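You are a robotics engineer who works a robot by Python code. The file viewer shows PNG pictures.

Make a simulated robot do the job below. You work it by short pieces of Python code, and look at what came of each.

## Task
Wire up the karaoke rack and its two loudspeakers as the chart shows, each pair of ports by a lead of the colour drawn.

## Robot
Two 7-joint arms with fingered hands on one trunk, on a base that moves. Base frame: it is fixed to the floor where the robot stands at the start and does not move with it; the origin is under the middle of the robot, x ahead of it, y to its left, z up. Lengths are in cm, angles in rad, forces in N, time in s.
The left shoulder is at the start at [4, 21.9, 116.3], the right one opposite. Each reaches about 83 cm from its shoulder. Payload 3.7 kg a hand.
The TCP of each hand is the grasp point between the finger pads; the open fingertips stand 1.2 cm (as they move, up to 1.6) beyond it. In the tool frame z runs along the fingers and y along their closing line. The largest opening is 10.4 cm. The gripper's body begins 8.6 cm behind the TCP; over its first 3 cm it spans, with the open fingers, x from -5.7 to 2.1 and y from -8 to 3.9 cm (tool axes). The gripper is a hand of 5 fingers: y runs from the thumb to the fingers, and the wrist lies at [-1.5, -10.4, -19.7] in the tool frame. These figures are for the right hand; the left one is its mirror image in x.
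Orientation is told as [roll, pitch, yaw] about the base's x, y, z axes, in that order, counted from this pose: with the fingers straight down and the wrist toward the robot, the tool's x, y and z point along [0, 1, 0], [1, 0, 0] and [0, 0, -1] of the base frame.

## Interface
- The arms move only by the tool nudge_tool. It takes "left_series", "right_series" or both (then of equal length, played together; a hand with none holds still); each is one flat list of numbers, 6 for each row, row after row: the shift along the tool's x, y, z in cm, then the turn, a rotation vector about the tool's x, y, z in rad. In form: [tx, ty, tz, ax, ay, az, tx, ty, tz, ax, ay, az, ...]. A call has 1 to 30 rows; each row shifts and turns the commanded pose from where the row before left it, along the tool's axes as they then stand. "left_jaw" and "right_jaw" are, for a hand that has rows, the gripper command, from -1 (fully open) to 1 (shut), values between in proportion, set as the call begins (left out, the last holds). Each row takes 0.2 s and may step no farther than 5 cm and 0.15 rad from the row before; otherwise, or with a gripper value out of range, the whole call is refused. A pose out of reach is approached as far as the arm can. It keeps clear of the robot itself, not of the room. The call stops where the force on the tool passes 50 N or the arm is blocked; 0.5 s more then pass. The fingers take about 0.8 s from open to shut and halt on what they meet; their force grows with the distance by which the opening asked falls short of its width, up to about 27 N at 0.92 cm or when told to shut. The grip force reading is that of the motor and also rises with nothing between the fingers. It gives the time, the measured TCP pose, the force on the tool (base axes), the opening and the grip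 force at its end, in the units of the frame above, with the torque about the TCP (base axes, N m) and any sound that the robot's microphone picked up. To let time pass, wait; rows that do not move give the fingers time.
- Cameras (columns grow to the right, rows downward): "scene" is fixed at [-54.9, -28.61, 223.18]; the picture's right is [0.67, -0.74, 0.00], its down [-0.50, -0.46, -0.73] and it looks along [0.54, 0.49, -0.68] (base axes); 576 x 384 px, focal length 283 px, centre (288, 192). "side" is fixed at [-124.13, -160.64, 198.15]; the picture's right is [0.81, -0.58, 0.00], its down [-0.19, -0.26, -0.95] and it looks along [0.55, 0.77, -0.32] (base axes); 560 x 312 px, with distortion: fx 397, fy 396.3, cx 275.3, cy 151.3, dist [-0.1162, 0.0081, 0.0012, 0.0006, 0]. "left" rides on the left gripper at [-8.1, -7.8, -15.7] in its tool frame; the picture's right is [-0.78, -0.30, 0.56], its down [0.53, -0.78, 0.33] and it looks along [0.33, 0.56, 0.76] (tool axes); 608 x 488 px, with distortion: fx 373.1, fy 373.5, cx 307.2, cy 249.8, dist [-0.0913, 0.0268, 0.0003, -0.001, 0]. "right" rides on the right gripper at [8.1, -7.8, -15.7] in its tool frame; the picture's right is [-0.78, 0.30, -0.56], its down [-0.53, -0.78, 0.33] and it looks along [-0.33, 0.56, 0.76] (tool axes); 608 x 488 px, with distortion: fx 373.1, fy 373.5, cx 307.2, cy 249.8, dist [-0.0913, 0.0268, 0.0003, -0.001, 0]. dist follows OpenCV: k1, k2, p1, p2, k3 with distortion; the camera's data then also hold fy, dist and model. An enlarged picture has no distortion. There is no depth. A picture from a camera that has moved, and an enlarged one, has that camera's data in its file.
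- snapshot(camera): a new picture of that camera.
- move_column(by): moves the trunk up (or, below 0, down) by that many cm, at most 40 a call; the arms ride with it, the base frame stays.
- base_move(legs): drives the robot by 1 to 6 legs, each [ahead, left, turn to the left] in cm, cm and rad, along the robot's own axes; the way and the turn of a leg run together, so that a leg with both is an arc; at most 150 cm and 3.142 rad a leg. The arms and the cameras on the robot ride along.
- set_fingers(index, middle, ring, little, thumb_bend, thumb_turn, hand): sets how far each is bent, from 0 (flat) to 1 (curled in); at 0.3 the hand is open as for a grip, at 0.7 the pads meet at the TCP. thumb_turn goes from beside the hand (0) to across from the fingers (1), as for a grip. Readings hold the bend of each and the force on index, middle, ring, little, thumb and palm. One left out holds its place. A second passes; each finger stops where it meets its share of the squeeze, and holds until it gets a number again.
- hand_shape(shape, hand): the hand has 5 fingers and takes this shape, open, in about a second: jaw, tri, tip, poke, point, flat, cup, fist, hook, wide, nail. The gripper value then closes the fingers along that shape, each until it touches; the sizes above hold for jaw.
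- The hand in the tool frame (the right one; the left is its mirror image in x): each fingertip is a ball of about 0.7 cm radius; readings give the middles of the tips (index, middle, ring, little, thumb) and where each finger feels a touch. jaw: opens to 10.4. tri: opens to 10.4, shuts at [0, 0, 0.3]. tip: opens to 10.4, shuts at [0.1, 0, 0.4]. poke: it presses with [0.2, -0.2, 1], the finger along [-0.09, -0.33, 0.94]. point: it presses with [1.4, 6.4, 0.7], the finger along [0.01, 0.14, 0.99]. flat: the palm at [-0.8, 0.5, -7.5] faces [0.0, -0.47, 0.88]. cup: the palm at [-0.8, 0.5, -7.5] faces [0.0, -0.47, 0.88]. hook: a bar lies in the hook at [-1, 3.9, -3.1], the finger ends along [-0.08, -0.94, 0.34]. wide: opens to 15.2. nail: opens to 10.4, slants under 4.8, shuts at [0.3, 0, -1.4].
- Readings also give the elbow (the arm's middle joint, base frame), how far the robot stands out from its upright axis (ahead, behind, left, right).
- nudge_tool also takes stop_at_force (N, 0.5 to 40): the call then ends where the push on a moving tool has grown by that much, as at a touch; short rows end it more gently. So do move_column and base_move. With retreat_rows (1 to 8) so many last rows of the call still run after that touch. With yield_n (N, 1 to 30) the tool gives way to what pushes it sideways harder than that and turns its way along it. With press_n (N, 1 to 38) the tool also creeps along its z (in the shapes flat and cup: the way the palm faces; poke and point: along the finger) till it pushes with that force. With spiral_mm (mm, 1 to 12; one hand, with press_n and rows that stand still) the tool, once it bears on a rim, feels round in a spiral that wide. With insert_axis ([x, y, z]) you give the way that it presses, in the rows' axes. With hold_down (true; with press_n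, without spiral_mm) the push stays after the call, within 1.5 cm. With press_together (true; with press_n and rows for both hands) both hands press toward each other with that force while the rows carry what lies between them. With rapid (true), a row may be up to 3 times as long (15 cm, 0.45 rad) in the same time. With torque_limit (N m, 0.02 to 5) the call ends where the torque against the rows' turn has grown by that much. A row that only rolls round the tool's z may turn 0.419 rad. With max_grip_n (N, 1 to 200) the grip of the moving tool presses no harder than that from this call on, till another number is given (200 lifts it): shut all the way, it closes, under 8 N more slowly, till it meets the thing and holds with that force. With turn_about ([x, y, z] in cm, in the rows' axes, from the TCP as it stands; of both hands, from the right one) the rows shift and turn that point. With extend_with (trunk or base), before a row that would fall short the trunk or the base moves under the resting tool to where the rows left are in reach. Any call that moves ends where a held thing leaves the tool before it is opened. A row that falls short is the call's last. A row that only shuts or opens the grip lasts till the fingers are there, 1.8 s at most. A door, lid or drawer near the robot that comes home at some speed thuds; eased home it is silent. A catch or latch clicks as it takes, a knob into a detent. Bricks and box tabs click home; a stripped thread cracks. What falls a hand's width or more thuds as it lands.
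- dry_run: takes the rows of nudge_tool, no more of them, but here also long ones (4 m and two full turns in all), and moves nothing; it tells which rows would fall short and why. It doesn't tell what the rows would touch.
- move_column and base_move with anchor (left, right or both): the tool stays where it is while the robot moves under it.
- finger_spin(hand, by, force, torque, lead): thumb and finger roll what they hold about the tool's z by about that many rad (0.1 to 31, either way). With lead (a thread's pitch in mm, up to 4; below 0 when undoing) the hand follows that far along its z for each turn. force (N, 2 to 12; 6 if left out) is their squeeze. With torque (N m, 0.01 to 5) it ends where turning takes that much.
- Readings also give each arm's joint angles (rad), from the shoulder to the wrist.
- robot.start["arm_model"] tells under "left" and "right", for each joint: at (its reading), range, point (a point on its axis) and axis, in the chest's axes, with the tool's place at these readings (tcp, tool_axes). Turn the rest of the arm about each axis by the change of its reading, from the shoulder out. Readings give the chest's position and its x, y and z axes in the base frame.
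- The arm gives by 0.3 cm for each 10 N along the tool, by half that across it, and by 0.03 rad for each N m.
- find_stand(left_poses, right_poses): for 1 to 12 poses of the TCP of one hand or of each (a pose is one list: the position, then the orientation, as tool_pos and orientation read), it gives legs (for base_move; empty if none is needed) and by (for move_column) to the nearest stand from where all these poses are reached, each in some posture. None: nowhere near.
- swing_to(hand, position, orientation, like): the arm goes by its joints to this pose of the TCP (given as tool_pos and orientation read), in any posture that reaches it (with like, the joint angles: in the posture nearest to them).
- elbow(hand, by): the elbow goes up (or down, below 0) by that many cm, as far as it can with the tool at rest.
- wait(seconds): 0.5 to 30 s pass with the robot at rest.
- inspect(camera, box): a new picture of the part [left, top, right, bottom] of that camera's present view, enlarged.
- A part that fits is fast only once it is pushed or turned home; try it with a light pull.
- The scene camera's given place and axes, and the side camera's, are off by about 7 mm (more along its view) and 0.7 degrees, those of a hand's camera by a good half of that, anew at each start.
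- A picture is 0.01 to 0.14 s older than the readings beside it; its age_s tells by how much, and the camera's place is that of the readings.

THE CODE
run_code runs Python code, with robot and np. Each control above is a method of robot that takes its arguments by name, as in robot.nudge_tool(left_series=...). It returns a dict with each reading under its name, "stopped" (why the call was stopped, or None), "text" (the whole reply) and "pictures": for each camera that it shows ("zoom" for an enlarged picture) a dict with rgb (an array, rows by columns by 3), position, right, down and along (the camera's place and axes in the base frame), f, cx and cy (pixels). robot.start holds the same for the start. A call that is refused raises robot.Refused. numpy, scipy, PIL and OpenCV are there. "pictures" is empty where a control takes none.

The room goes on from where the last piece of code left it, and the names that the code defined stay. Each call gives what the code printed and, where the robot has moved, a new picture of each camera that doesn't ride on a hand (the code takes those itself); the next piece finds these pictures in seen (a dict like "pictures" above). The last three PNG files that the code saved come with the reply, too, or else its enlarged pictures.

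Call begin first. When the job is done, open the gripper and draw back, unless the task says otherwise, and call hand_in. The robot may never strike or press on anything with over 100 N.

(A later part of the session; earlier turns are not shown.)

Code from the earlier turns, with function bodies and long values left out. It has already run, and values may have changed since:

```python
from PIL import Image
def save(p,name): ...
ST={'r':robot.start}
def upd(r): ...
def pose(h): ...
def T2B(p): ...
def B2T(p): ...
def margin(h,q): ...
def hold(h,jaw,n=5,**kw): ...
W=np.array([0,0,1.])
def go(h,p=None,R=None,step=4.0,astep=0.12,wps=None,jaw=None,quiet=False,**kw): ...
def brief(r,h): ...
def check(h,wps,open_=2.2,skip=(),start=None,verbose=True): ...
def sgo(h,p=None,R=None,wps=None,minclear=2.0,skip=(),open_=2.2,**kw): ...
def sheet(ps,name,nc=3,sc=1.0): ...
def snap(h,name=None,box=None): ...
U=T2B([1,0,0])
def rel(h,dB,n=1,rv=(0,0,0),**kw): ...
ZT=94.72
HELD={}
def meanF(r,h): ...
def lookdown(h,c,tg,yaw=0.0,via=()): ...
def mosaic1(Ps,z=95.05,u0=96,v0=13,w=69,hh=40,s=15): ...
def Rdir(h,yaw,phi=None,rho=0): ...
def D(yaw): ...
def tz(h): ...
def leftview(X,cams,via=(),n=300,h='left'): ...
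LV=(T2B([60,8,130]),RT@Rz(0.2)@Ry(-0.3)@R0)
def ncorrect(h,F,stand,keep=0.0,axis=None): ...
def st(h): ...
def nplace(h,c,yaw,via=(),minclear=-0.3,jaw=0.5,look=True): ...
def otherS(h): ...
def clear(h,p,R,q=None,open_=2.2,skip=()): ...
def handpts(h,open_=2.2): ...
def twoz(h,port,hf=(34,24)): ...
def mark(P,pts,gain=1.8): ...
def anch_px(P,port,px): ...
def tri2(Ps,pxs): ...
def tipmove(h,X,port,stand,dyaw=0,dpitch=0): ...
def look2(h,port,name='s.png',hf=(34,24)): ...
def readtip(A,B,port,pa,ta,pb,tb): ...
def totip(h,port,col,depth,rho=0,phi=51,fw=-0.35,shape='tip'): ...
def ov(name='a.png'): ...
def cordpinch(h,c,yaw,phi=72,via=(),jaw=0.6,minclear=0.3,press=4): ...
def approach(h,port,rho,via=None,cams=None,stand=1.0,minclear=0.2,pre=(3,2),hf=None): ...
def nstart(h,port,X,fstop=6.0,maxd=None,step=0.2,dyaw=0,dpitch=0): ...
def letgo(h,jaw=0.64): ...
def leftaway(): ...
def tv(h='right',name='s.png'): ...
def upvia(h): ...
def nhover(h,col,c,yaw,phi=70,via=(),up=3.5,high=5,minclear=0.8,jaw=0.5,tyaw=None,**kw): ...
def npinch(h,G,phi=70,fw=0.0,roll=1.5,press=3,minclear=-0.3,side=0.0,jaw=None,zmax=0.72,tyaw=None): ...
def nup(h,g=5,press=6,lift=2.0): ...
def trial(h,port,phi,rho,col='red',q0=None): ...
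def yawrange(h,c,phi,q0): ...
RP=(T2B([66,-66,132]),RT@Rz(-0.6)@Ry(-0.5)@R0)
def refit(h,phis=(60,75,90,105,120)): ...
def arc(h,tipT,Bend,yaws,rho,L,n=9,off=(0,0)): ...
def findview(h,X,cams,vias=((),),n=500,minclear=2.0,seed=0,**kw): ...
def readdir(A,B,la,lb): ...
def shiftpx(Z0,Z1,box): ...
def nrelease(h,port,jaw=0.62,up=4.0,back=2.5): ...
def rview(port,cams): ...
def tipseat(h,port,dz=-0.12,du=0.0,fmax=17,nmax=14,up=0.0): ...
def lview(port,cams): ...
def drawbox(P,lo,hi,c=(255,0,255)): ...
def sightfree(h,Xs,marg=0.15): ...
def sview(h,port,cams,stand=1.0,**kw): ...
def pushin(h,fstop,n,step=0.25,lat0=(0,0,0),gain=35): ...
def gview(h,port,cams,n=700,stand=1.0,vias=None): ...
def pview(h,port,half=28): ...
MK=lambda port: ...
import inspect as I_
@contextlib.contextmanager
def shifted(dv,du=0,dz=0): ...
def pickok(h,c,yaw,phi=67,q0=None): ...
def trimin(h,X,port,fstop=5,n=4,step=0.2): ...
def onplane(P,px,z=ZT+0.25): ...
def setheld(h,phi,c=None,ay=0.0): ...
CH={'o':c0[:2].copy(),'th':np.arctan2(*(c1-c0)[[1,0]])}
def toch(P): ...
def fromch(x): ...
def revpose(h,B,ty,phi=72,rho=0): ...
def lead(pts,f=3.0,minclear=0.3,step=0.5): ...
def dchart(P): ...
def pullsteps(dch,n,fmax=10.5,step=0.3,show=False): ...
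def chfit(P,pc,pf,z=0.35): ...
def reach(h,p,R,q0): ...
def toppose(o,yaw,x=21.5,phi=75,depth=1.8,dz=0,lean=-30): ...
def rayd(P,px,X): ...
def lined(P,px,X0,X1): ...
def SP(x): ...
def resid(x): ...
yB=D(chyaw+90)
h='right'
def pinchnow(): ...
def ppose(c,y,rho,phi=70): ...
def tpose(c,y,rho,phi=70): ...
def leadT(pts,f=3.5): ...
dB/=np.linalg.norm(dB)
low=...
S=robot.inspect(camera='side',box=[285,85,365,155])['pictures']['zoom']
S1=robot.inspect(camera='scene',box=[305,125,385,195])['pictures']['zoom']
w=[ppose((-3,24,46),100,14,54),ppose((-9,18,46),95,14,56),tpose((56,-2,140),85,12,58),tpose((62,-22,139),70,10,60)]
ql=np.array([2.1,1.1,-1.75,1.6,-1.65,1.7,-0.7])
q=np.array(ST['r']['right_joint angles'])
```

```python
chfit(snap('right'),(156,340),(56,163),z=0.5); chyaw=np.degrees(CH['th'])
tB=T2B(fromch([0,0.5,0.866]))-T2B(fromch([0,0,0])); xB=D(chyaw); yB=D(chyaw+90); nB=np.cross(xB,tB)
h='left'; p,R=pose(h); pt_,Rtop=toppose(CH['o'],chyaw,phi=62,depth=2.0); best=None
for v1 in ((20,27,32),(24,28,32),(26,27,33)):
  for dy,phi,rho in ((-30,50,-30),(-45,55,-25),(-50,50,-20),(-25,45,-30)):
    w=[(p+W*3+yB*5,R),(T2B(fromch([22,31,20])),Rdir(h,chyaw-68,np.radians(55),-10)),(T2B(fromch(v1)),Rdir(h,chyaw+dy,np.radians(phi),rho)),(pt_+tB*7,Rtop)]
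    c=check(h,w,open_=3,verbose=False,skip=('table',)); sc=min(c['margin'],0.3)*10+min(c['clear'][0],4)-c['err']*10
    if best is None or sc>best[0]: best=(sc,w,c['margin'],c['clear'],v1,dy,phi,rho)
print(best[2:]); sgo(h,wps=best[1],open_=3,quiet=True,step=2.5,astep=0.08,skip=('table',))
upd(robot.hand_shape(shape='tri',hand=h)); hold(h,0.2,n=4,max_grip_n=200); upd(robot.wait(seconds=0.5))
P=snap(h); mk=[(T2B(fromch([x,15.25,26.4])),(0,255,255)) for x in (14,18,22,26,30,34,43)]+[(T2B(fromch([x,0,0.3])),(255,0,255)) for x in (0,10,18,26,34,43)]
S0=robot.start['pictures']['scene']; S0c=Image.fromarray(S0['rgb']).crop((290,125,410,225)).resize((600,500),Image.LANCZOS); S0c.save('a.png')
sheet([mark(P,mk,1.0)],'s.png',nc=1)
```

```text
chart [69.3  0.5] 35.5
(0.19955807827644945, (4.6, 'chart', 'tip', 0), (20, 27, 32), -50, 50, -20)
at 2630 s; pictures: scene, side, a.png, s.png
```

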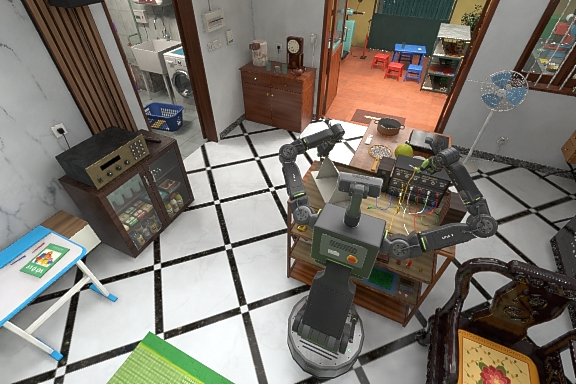

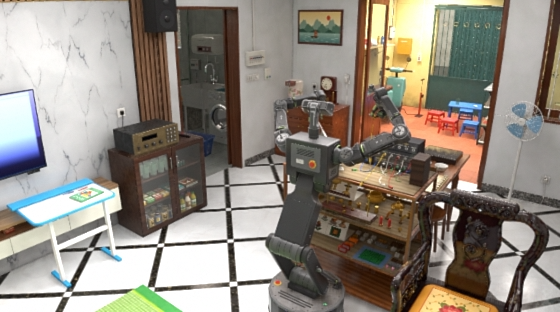

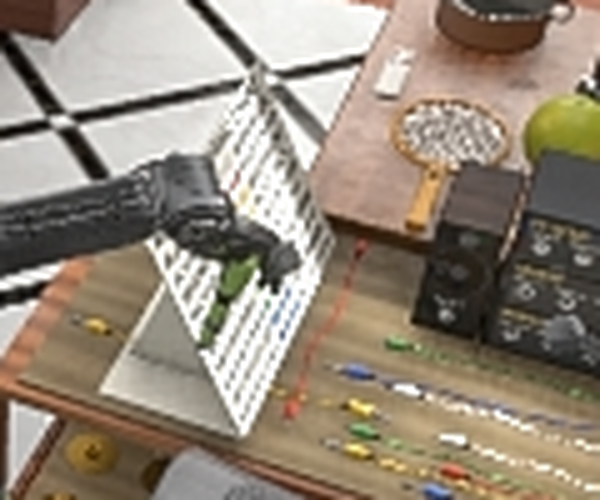

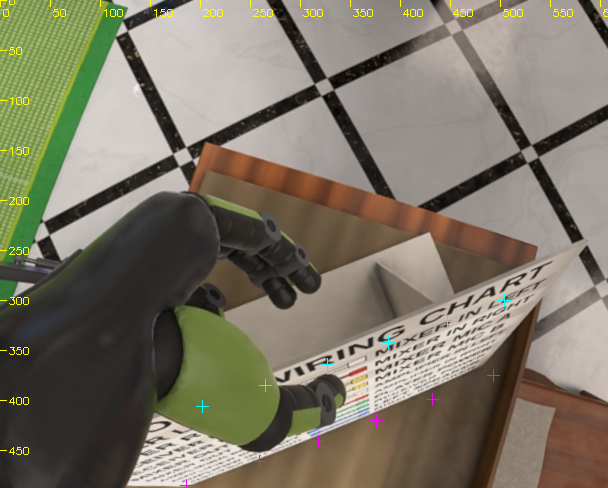

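```python
print(CH)
print(pose('left'),pose('right'))
```

```text
{'o': array([69.33,  0.52]), 'th': np.float64(0.6202506732731545)}
(array([ 64.92,  48.86, 125.34]), array([[-0.35, -0.69,  0.64],
       [-0.85,  0.53,  0.1 ],
       [-0.4 , -0.5 , -0.77]])) (array([ 65.71,  -2.32, 137.42]), array([[ 0.13,  0.98, -0.12],
       [ 0.86, -0.05,  0.51],
       [ 0.49, -0.17, -0.85]]))
at 2630 s; pictures: none, as the robot has not moved
```

```python
P=snap('left')
def chm(): return [(T2B(fromch(x)),c) for x,c in [((0,0,0.35),(255,0,0)),((43,0,0.35),(255,0,0)),((21.5,0,0.35),(255,0,0)),((0,15.25,26.4),(0,255,0)),((43,15.25,26.4),(0,255,0)),((21.5,15.25,26.4),(0,255,0)),((10,15.25,26.4),(0,255,0)),((32,15.25,26.4),(0,255,0))]]
Image.fromarray(mark(P,chm(),gain=1.3)).resize((1216,976)).save('a.png')
S=snap('scene',box=[260,130,440,250]); save(S,'b.png')
```

```text
at 2631 s; pictures: a.png, b.png
```

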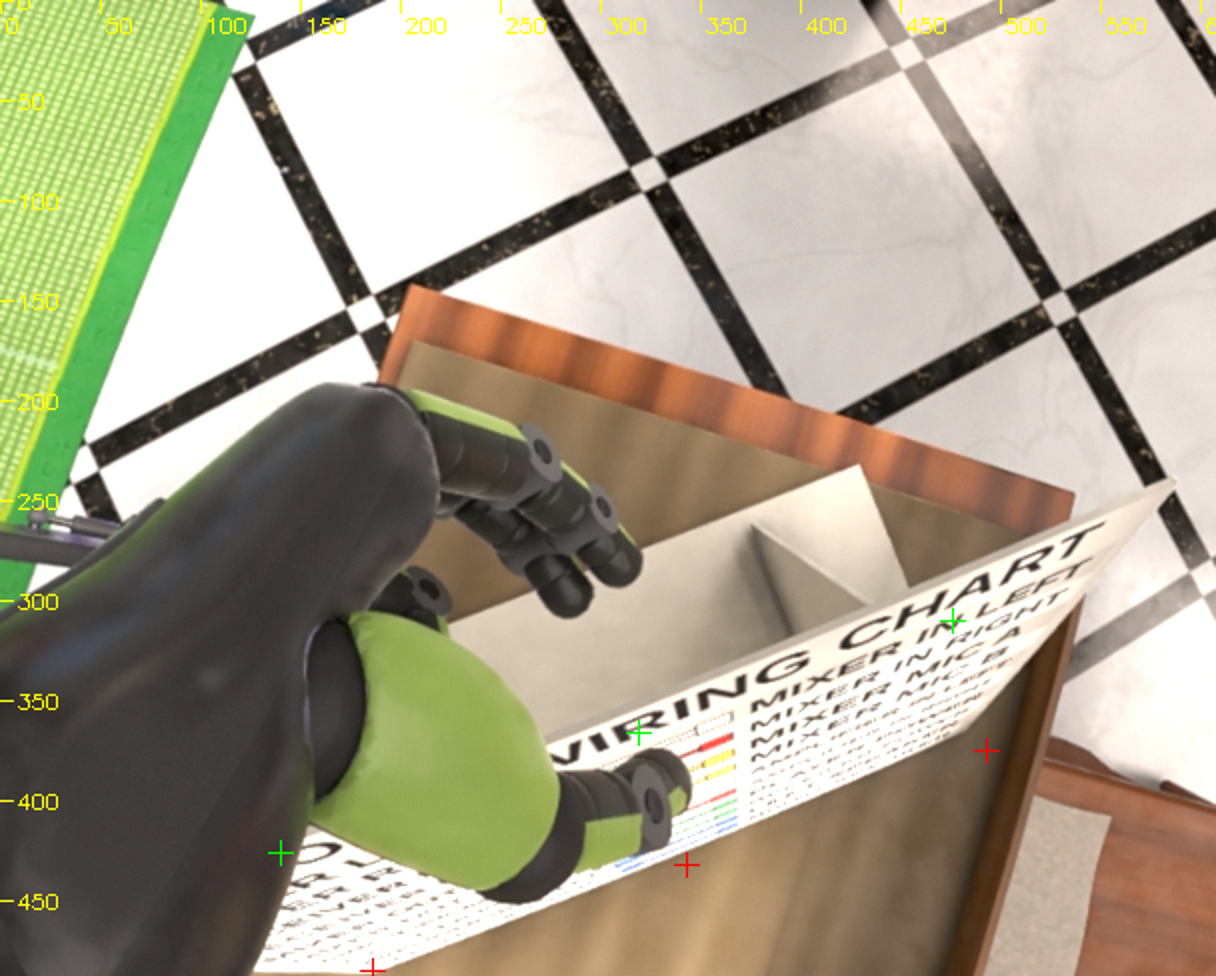

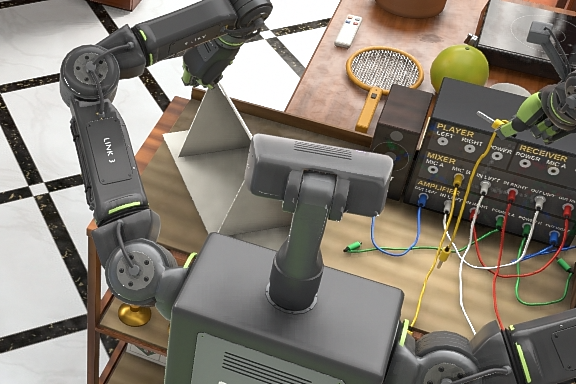

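```python
chfit(P,(183,487),(481,363))
print(onplane(P,(183,487),ZT+.35),onplane(P,(481,363),ZT+.35),onplane(P,(430,233),ZT+.35))
print([toch(onplane(P,px,ZT+26.4)).round(2) for px in [(587,239),(277,373),(400,320)]])
Image.fromarray(mark(P,chm(),gain=1.3)).resize((1216,976)).save('a.png')
```

```text
chart [69.1  0.2] 38.6
[69.07  0.17 95.07] [102.19  26.65  95.07] [90.57 41.41 95.07]
[array([[42.37, 14.91, 26.4 ]]), array([[20.18, 14.77, 26.4 ]]), array([[28.4 , 14.92, 26.4 ]])]
at 2631 s; pictures: a.png
```

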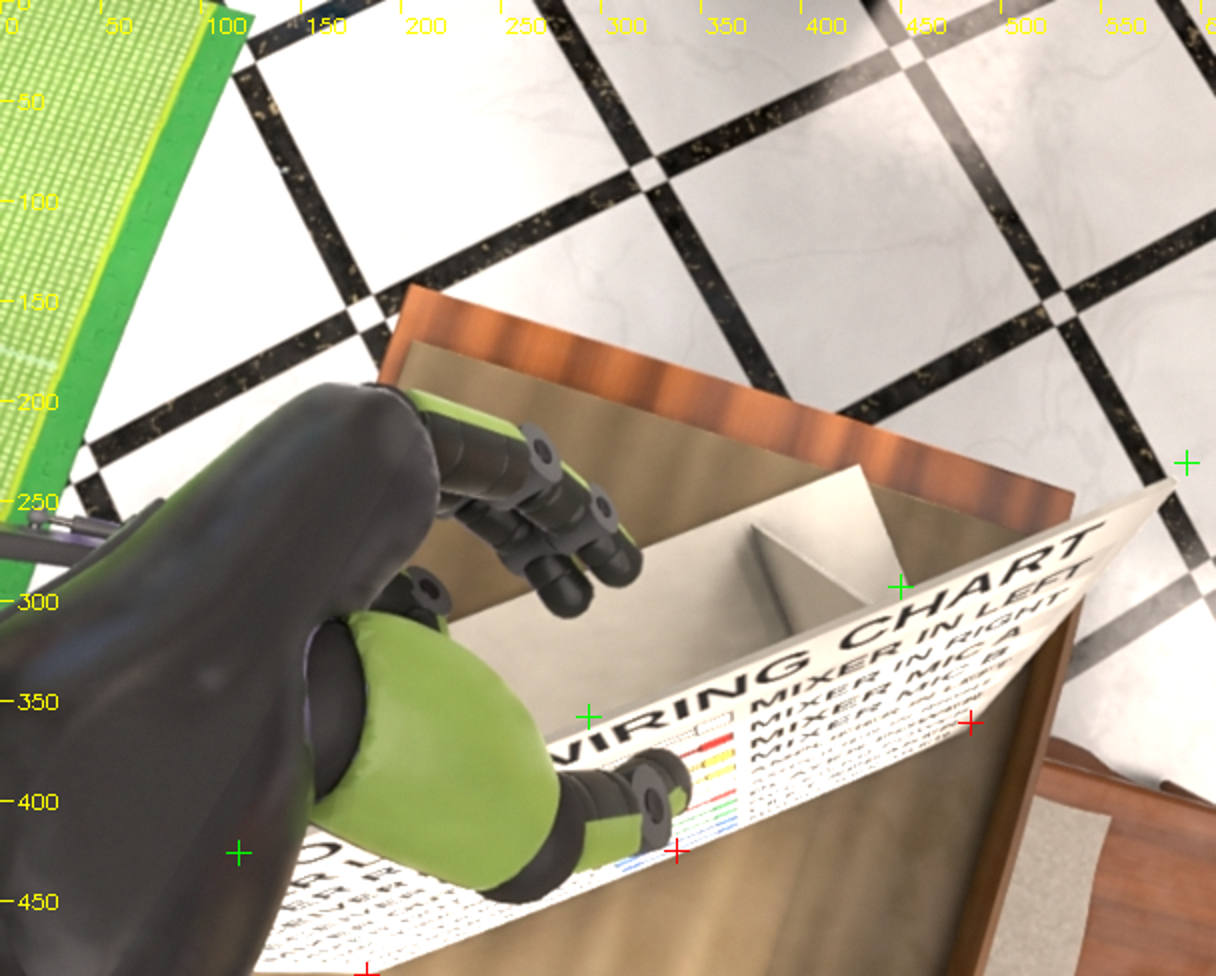

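```python
chyaw=np.degrees(CH['th'])
xB=T2B(fromch([1,0,0]))-T2B(fromch([0,0,0])); yB=T2B(fromch([0,1,0]))-T2B(fromch([0,0,0]))
tB=0.5*yB+0.866*np.array([0,0,1.]); nB=np.cross(xB,tB)
pt_,Rtop=toppose(CH['o'],chyaw,x=21.5,phi=62,depth=2.0)
pt_=pt_-yB*0.3
cen0=fromch([21.5,10,0])[:2]; cen1=np.array([60.5+21.5,11.7+10])
def oat(f):
    y=chyaw*(1-f); c=cen0+(cen1-cen0)*f; a=np.radians(y)
    return c-np.array([21.5*np.cos(a)-10*np.sin(a),21.5*np.sin(a)+10*np.cos(a)]),y
wps=[(pt_+tB*5,Rtop),(pt_,Rtop)]+[toppose(*oat(f),phi=62,depth=2.0,dz=0.4) for f in (0.25,0.5,0.75,1)]
c=check('left',wps,2.2,('tips',),verbose=False); print(c['clear'],c['margin'],c['err'])
r=go('left',pt_+tB*4,Rtop,step=1.5,stop_at_force=3)
P=snap('left'); Image.fromarray(mark(P,chm(),gain=1.3)).save('a.png')
print(ST.keys() if hasattr(ST,'keys') else ST)
```

```text
(-1.0, 'chart', 'hand', 2) 0.20893988552714138 7.41210356019352e-14
left t=2632.7 stop: None uvz [ 75.69  26.23 122.86] F(uvz) [-0.5  -0.26 -0.7 ] w 4.19 gf 0.1 q [ 2.25  0.65 -1.92  1.54 -1.46  1.81  0.12]
dict_keys(['r', 'G', 'Zd'])
at 2633 s; pictures: scene, side, a.png
```

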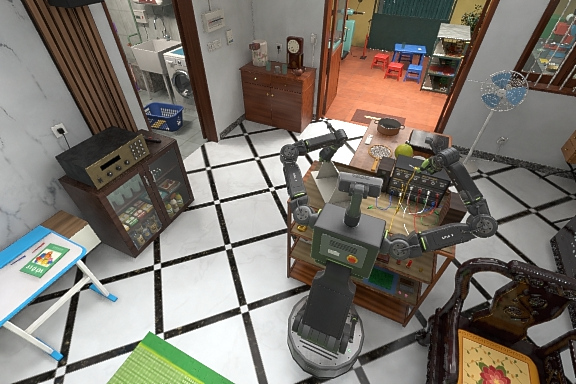

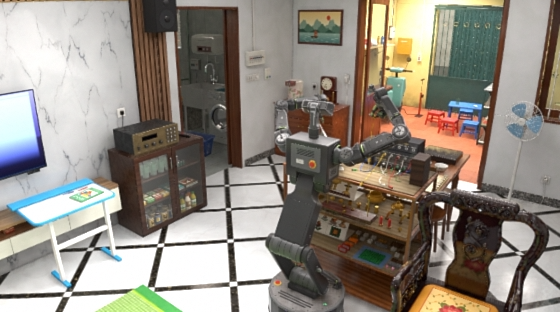

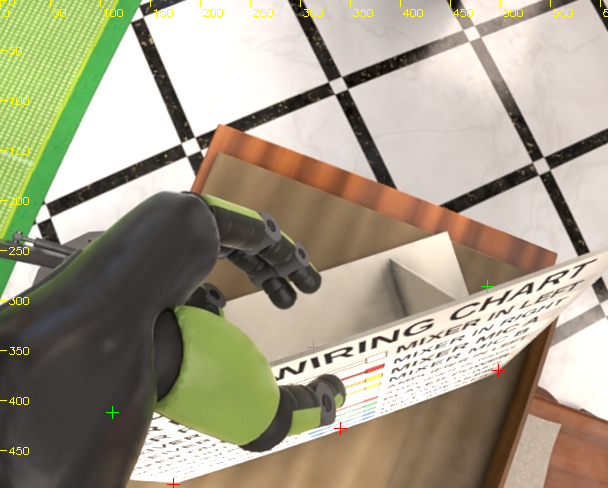

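```python
r=rel('left',-tB*4,n=8,stop_at_force=2); brief(r,'left')
r=hold('left',0.7); brief(r,'left')
r=hold('left',1,n=6,max_grip_n=200); brief(r,'left')
print(r['text'][:1500])
P=snap('left'); Image.fromarray(mark(P,chm(),gain=1.3)).save('a.png')
```

```text
left t=2635.6 stop: stopped in row 8 (left hand): the force on the tool changed by as much as was asked; the commanded pose now lies on the row's line, as far along as the tool got uvz [ 76.84  24.79 119.5 ] F(uvz) [0.23 1.08 0.7 ] w 4.19 gf 0.0 q [ 2.19  0.62 -1.93  1.54 -1.49  1.76  0.17]
   | stopped in row 8 (left hand): the force on the tool changed by as much as was asked; the commanded pose now lies on the row's line, as far along as the tool got
left t=2637.7 stop: stopped in row 5 (left hand): the held thing left the tool; the commanded pose is now the measured one uvz [ 76.86  24.74 119.59] F(uvz) [-1.96 -0.23  2.4 ] w 1.53 gf 0.0 q [ 2.19  0.62 -1.93  1.54 -1.49  1.76  0.17]
   | stopped in row 5 (left hand): the held thing left the tool; the commanded pose is now the measured one
left t=2640.0 stop: None uvz [ 76.95  24.72 119.74] F(uvz) [ 0.76 -0.24  0.3 ] w 0.0 gf 18.7 q [ 2.19  0.62 -1.93  1.54 -1.49  1.76  0.17]
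time_s: 2640.0
left_tool_pos: [66.26, 46.28, 119.74]
left_orientation: [-0.492, 0.519, 2.547]
left_wrist_force: [0.8, 0.0, 0.3]
left_mean force: [-0.51, 0.76, 0.99]
left_torque: [0.05, 0.05, -0.02]
left_gripper_width: 0.0
left_finger_force: 18.7
left_shape: tri
left_bend: [0.69, 0.71, 1.0, 1.0, 0.69, 1.0]
left_finger forces: [9.8, 8.2, 0.0, 0.0, 18.0, 0.0]
left_fingertips: [[-0.73, 0.54, 0.53], [1.18, 0.48, 0.34], [2.53, -0.63, -6.51], [3.74, -0.72, -6.98], [-0.01, -0.78, 0.22]]
left_touch: [[-0.74, -0.06, 0.53], [1.13, 0.09, 0.36], -, -, [0.04, -0.23, 0.2]]
left_joint angles: [2.185, 0.616, -1.925, 1.545, -1.487, 1.756, 0.168]
left_elbow: [34.47, 50.55, 137.44]
right_tool_pos: [65.71, -2.31, 137.42]
right_orientation: [0.522, 0.169, -0.05]
right_wrist_force: [0.0, -0.1, 0.0]
right_mean force: [-0.08, 0.11, -0.31]
right_torque: [-0.07, -0.01, -0.02]
right_gripper_width: 0.26
right_finger_force: 11.2
right_shape: nail
right_bend: [0.74, 1.0, 1.0, 1.0, 0.5, 1.0]
right_finger forces: [12.6, 0.0, 0.1, 0.0, 12.8, 0.0]
right_fingertips: [[0.22, 0.89, -1.24], [-0.91, -0.23, -5.87], [-2.5, -0.33, -6.57], [-3.67, -0.49, -7.11], [0.27, -1.28, -1.36]]
right_touch: [[0.29, 0.43, -1.03], -, -, -, [0.32, -0.89, -0.92]]
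right_joint angles: [2.548, 1.004, -1.623, 1.772, -1.203, 1.613, -1.689]
right_elbow: [50.08, -35.5, 137.84]
left joints allow a turn about the tool's z of: [2.967, -2.967]
trunk travel left (down, up): [-46.0, 1.2]
robot x, y, heading: [21.57, 5.47, 0.313]
stands out: [57.2
at 2640 s; pictures: scene, side, a.png
```

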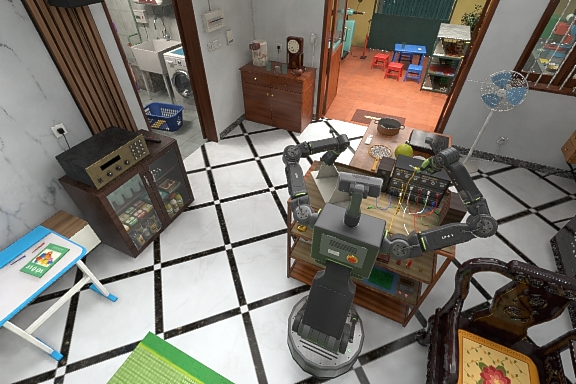

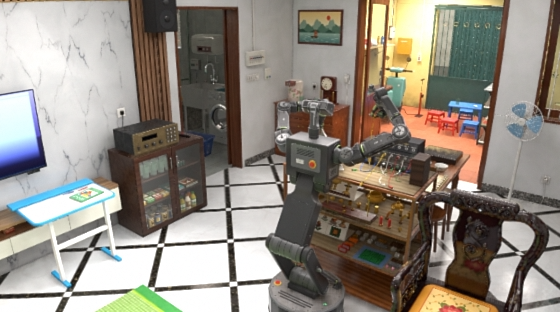

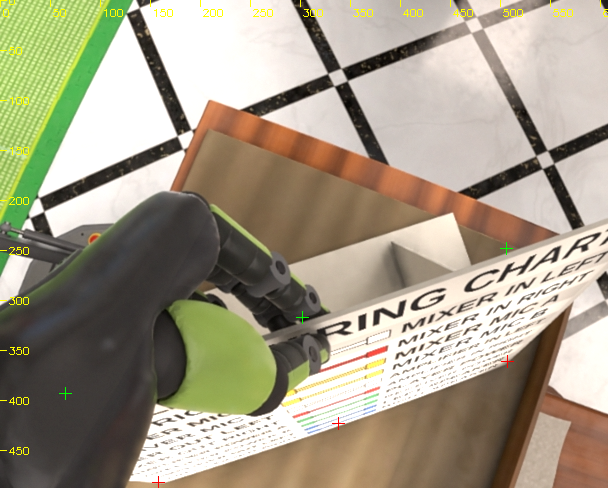

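```python
from scipy.spatial.transform import Rotation as Rot_
pG,RG=pose('left'); pG=pG.copy(); RG=RG.copy()
def chpose(f,dz=0.4,extra=0):
    Rz=Rot_.from_euler('z',-np.radians(chyaw*f+extra)).as_matrix()
    c0=T2B([cen0[0],cen0[1],ZT]); c=cen0+(cen1-cen0)*f; c1=T2B([c[0],c[1],ZT])
    return c1+Rz@(pG-c0)+np.array([0,0,dz]),Rz@RG
r=go('left',*chpose(0),step=0.2); print(r['left_wrist_force'])
r=go('left',wps=[chpose(f) for f in (0.11,0.22,0.33)],step=0.5,astep=0.02,stop_at_force=8)
o,y=oat(0.33); CH['o']=o; CH['th']=np.radians(y)
P=snap('left'); Image.fromarray(mark(P,chm(),gain=1.3)).save('a.png'); print(r['left_wrist_force'],r['left_torque'],r['left_touch'])
```

```text
left t=2641.1 stop: None uvz [ 76.94  24.8  119.94] F(uvz) [-0.58  0.49 -2.5 ] w 0.0 gf 26.9 q [ 2.19  0.61 -1.92  1.54 -1.48  1.76  0.17]
[-0.7, 0.3, -2.5]
left t=2643.8 stop: None uvz [ 78.43  25.29 120.14] F(uvz) [ 1.13  0.28 -1.3 ] w 0.0 gf 27.1 q [ 2.18  0.67 -1.9   1.53 -1.54  1.69 -0.09]
[1.0, 0.6, -1.3] [0.02, 0.01, 0.03] [[-1.1, -0.13, 0.4], [1.1, -0.04, 0.34], None, None, [-0.01, -0.24, 0.18]]
at 2644 s; pictures: scene, side, a.png
```

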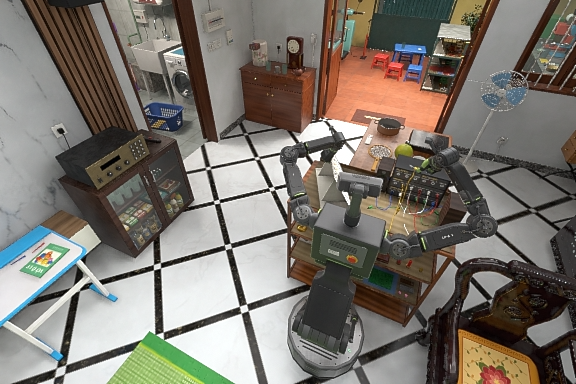

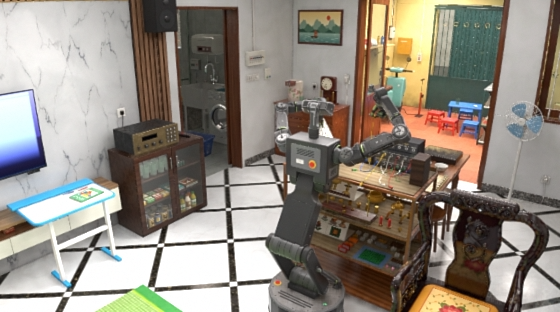

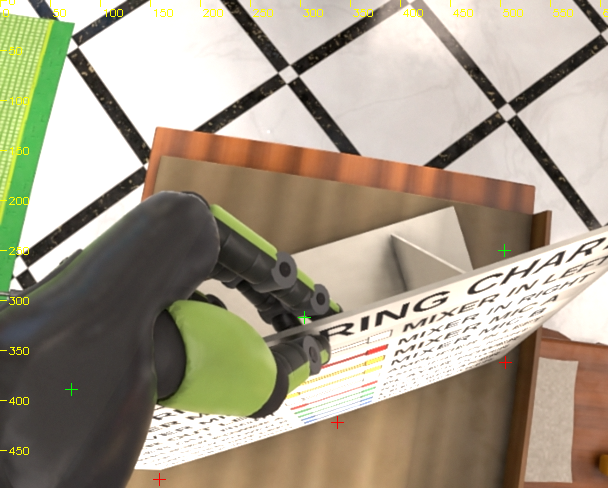

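```python
r=go('left',wps=[chpose(f) for f in (0.44,0.55,0.66)],step=0.5,astep=0.02,stop_at_force=6)
o,y=oat(0.66); CH['o']=o; CH['th']=np.radians(y)
P=snap('left'); Image.fromarray(mark(P,chm(),gain=1.3)).save('a.png'); print(r['left_wrist_force'],r['left_torque'],r['left_touch'])
S=snap('scene',box=[260,130,440,250]); save(S,'b.png')
```

```text
left t=2646.9 stop: None uvz [ 80.3   25.69 120.12] F(uvz) [ 1.2   0.15 -2.2 ] w 0.0 gf 24.8 q [ 2.15  0.71 -1.88  1.5  -1.57  1.6  -0.37]
[1.1, 0.5, -2.2] [0.03, 0.07, 0.05] [[-0.9, 0.03, 0.49], [0.63, 0.02, 0.28], None, None, [-0.01, -0.31, 0.21]]
at 2647 s; pictures: scene, side, a.png, b.png
```

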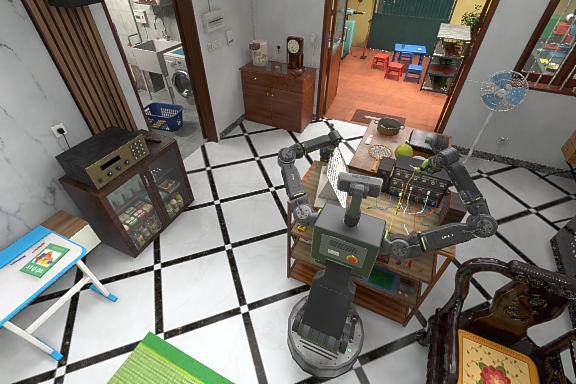

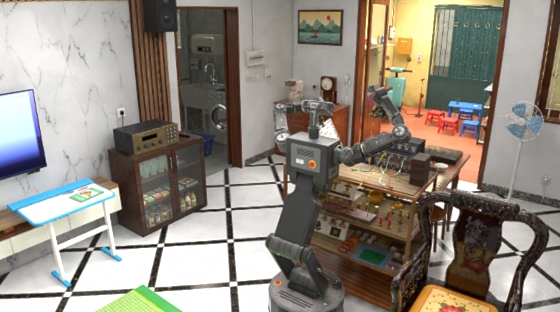

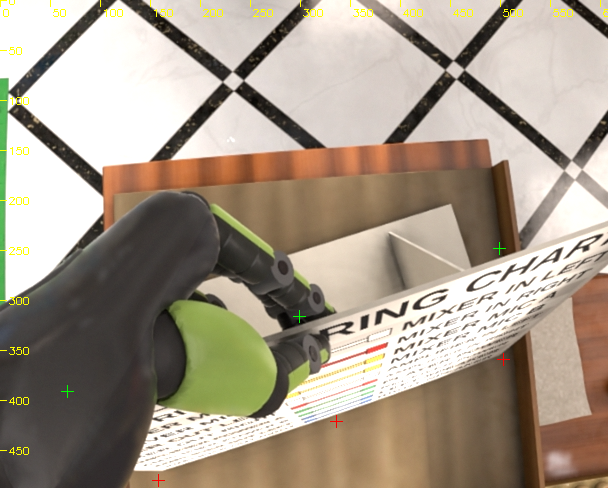

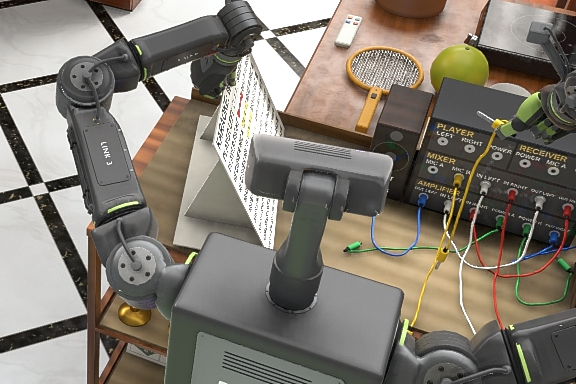

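```python
r=go('left',wps=[chpose(f) for f in (0.77,0.88,1.0)],step=0.5,astep=0.02,stop_at_force=6)
r=go('left',*chpose(1.0,dz=0.0),step=0.2)
o,y=oat(1); CH['o']=o; CH['th']=np.radians(y)
P=snap('left'); Image.fromarray(mark(P,chm(),gain=1.3)).save('a.png'); print(r['left_wrist_force'],r['left_torque'],r['left_touch'])
S=robot.snapshot(camera='scene')['pictures']['scene']
a=np.asarray(S['rgb'])[130:250,280:400]; b=np.asarray(robot.start['pictures']['scene']['rgb'])[130:250,280:400]
Image.fromarray(np.hstack([a,b]).astype(np.uint8)).resize((1440,720),Image.BICUBIC).save('b.png')
```

```text
left t=2650.0 stop: None uvz [ 82.07  25.92 120.04] F(uvz) [ 0.13 -0.25 -2.5 ] w 0.0 gf 22.8 q [ 2.11  0.73 -1.85  1.42 -1.57  1.51 -0.67]
left t=2651.0 stop: None uvz [ 81.98  25.99 119.79] F(uvz) [ 0.12  0.38 -1.3 ] w 0.0 gf 21.9 q [ 2.11  0.74 -1.85  1.43 -1.57  1.51 -0.66]
[0.0, 0.4, -1.3] [-0.02, 0.07, 0.05] [[-1.14, 0.01, 0.46], [0.91, -0.01, 0.37], None, None, [-0.24, -0.34, 0.18]]
at 2651 s; pictures: scene, side, a.png, b.png
```

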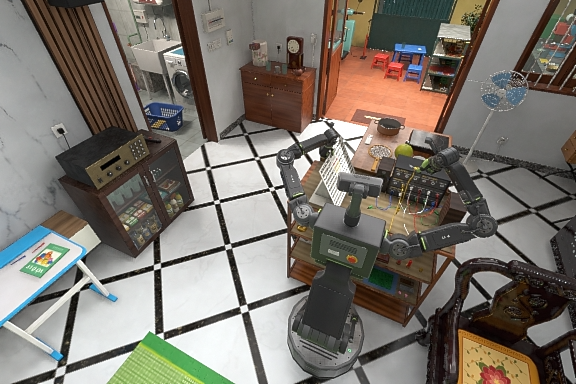

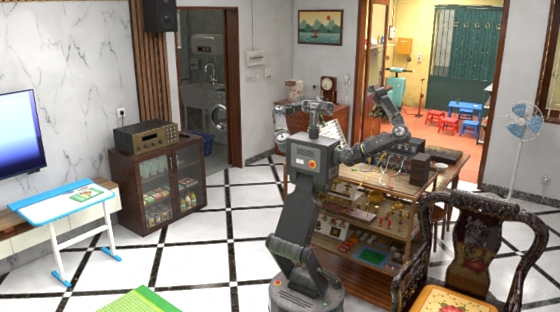

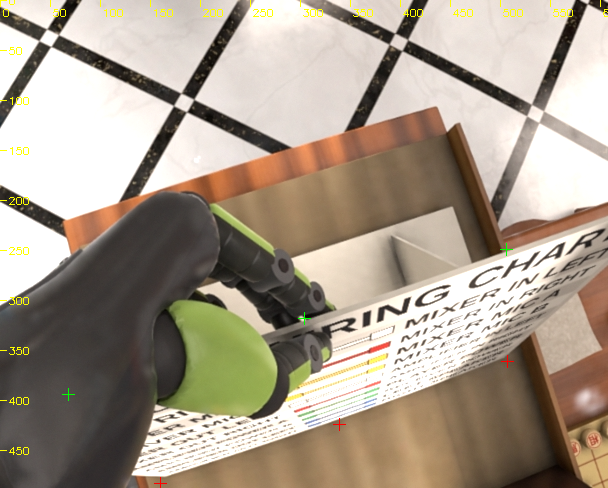

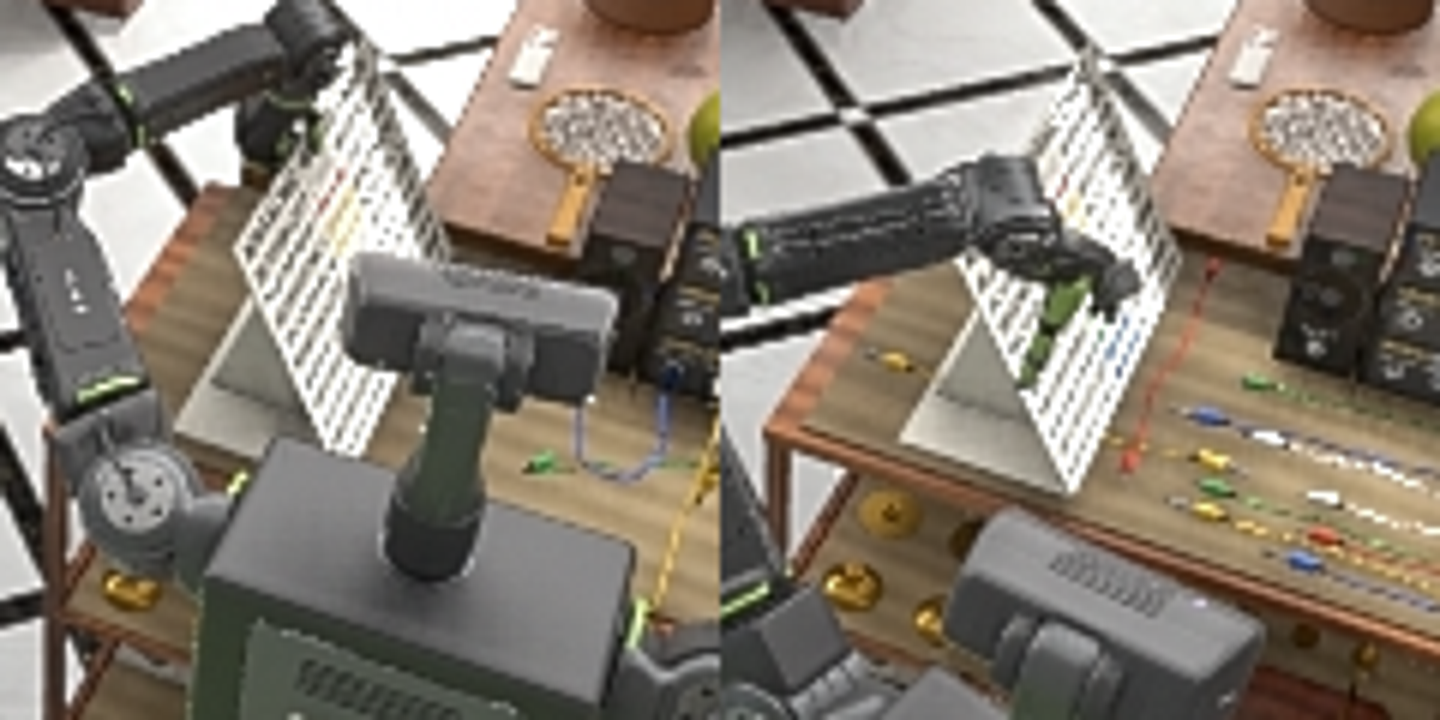

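```python
dB=T2B([-0.9,-0.4,0])-T2B([0,0,0])
r=rel('left',dB+np.array([0,0,0.2]),n=4); r=rel('left',[0,0,-0.3],n=2); brief(r,'left')
CH['o']=np.array([60.5,11.6]); CH['th']=0.0
yB=T2B(fromch([0,1,0]))-T2B(fromch([0,0,0])); tB=0.5*yB+0.866*np.array([0,0,1.])
r=hold('left',0.3,n=6); brief(r,'left')
r=rel('left',tB*7,n=7); brief(r,'left')
P=snap('left'); Image.fromarray(mark(P,chm(),gain=1.3)).save('a.png')
S=robot.snapshot(camera='scene')['pictures']['scene']
a=np.asarray(S['rgb'])[130:250,280:400]; b=np.asarray(robot.start['pictures']['scene']['rgb'])[130:250,280:400]
Image.fromarray(np.hstack([a,b]).astype(np.uint8)).resize((1440,720),Image.BICUBIC).save('b.png')
```

```text
left t=2653.2 stop: None uvz [ 81.    25.64 119.73] F(uvz) [ 0.14  0.79 -1.5 ] w 0.0 gf 27.0 q [ 2.12  0.75 -1.84  1.47 -1.57  1.52 -0.64]
left t=2655.4 stop: None uvz [ 81.01  25.69 120.02] F(uvz) [-0.83  1.72  3.7 ] w 3.69 gf 0.0 q [ 2.12  0.75 -1.84  1.47 -1.57  1.53 -0.64]
left t=2657.4 stop: None uvz [ 81.08  29.2  125.83] F(uvz) [-0.27 -0.86  0.3 ] w 3.69 gf 0.1 q [ 2.21  0.75 -1.83  1.32 -1.52  1.61 -0.8 ]
at 2657 s; pictures: scene, side, a.png, b.png
```

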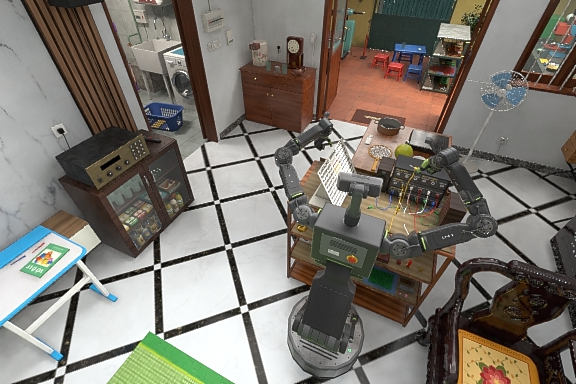

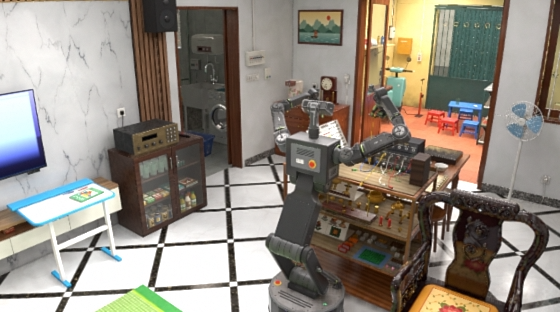

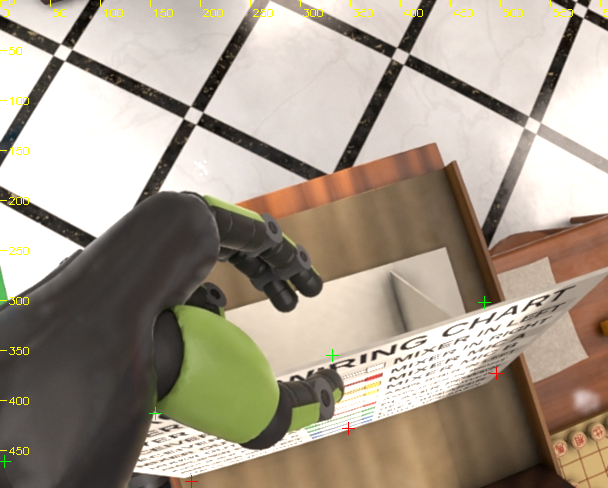

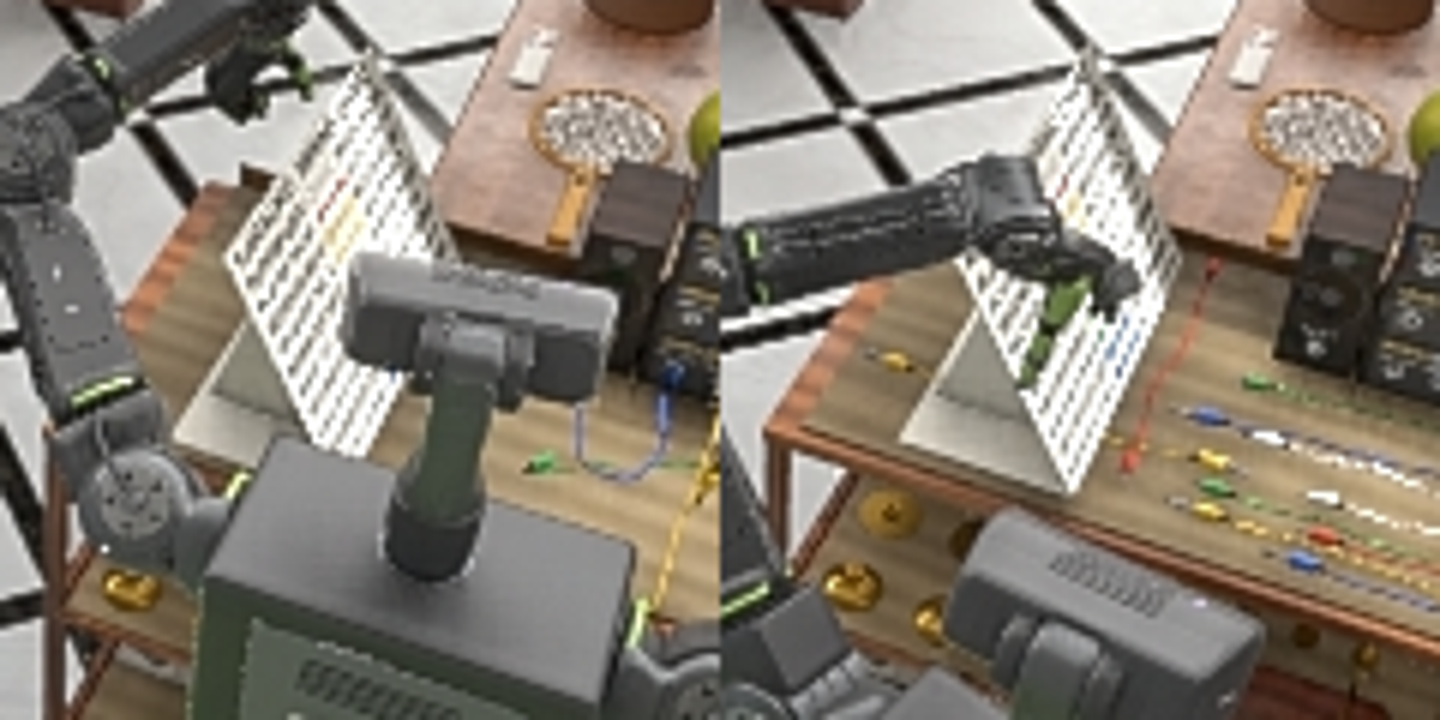

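```python
chfit(P,(184,477),(506,370))
print(LV,RP)
```

```text
chart [59.8 12.3] -1.0
(array([ 54.98,  25.31, 130.  ]), array([[-0.48,  0.84,  0.26],
       [ 0.88,  0.46,  0.14],
       [ 0.  ,  0.3 , -0.96]])) (array([ 82.51, -43.64, 132.  ]), array([[ 0.3 ,  0.84,  0.46],
       [ 0.96, -0.26, -0.14],
       [ 0.  ,  0.48, -0.88]]))
at 2657 s; pictures: none, as the robot has not moved
```

```python
p,R=pose('left')
sgo('left',p+W*8-U*4,R,skip=('tips',),minclear=1.0)
upd(robot.hand_shape(shape='nail',hand='left')); hold('left',0.55,n=4,max_grip_n=200)
Pl=lookdown('left',[62,2,140.],[76,-12,95],0.1,via=[(T2B([66,18,134]),R)])
save(Pl,'a.png')
Image.fromarray(mosaic1([Pl],s=14)).save('b.png')
```

```text
left t=2658.5 stop: None uvz [ 76.98  29.24 133.89] F(uvz) [-0.19  0.06  0.2 ] w 3.68 gf 0.1 q [ 2.34  0.73 -1.77  1.26 -1.47  1.79 -0.85]
at 2667 s; pictures: scene, side, a.png, b.png
```

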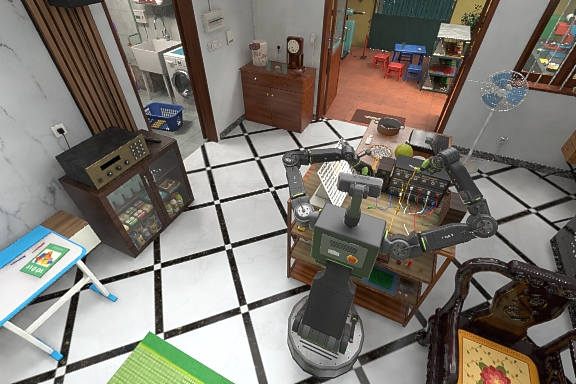

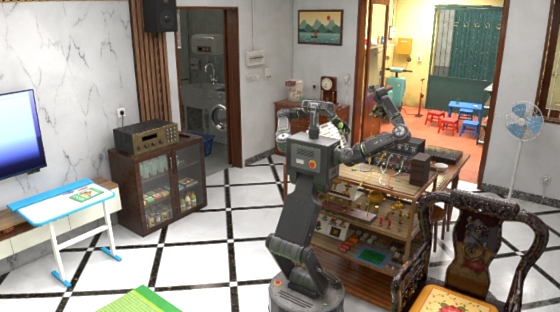

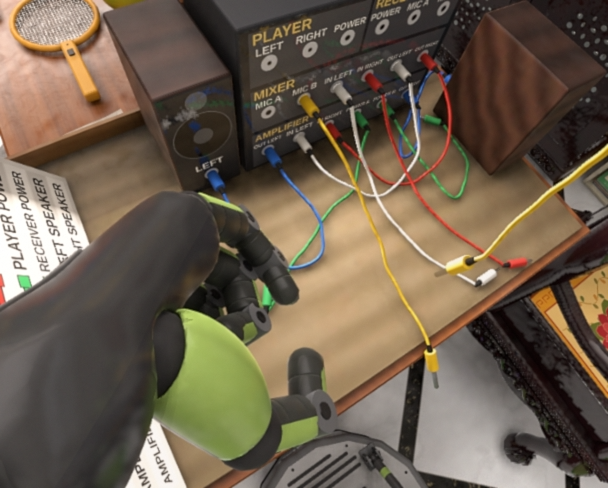

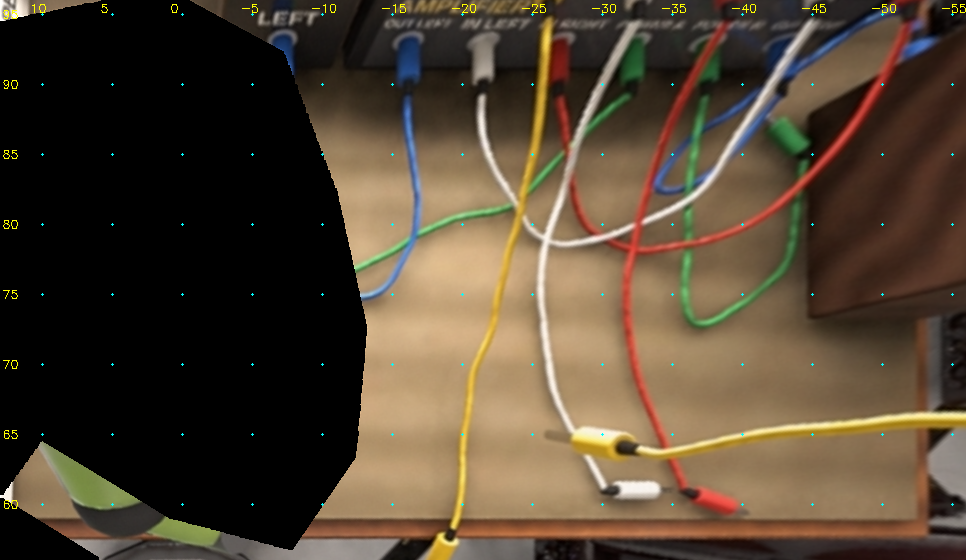

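```python
qL=np.array([2.1,0.9,-1.7,1.7,-1.4,1.6,-0.6])
print(ST['r']['left_joint angles'])
with shifted(-22,2):
    for c in [(80,4),(75,4),(70,3)]:
        print(c,[(y,pickok('left',c,y,64,np.array(ST['r']['left_joint angles']))) for y in (20,40,55,70)])
q=np.array(ST['r']['right_joint angles'])
for c in [(84,7,137),(80,8,137),(76,8,137)]:
    print(c,[(y,rho,reach('right',*tpose(c,y,rho,60),q)) for y in (50,70) for rho in (10,30)])
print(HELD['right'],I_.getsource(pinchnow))
Z=snap('left',box=[400,120,608,320]); save(Z,'a.png'); save(snap('right'),'b.png')
```

```text
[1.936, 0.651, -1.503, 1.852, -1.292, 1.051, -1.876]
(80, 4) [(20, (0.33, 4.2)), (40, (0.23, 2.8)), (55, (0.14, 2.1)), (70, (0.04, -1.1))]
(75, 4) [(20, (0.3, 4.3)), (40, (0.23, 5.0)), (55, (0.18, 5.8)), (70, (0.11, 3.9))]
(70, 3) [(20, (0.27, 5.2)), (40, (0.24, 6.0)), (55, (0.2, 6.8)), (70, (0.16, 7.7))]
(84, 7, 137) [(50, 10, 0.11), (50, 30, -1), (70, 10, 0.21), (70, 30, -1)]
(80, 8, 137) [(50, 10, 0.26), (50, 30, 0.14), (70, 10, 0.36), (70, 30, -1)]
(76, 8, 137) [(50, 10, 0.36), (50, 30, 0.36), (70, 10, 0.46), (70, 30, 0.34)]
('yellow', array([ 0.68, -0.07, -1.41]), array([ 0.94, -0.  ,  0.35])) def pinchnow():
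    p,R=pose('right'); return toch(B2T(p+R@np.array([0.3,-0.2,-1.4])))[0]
at 2667 s; pictures: a.png, b.png
```

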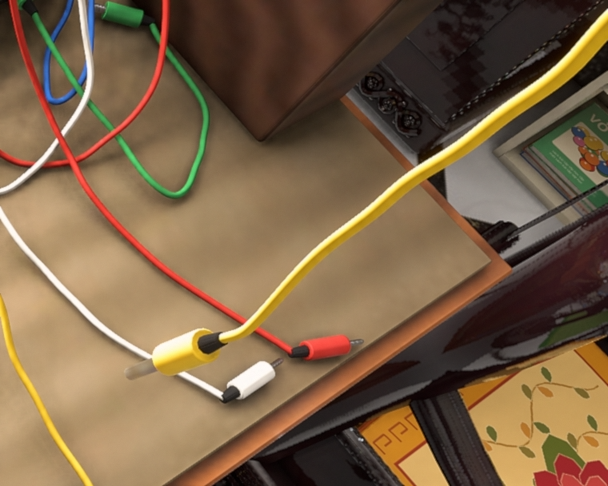

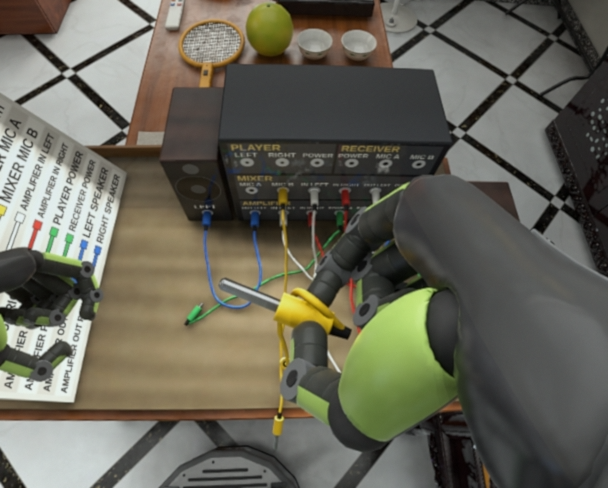

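```python
Pl=lookdown('left',[48,14,133.],[80,2,100],0.1)
p,R=pose('left'); print(B2T(p))
wps=[tpose((70,-8,140),65,10,60),tpose((83,6,139),62,10,60)]
c=check('right',wps,1.3,('tips',),verbose=True)
sgo('right',wps=wps,step=0.7,astep=0.02,open_=1.3)
upd(robot.wait(seconds=12))
Pl=snap('left'); save(Pl,'a.png'); save(snap('right'),'b.png')
```

```text
[ 58.87  10.83 117.23]
check right clear (21.0, 'other arm', '', 0) margin 0.21 err 0.00 q [ 2.2  -0.19 -1.57  0.39 -1.49  1.49 -1.8 ]
right t=2681.6 stop: None uvz [ 82.97   6.29 137.62] F(uvz) [ 0.24 -0.6  -0.6 ] w 0.26 gf 10.8 q [ 2.25 -0.13 -1.71  0.51 -1.34  1.45 -1.76]
at 2694 s; pictures: scene, side, a.png, b.png
```

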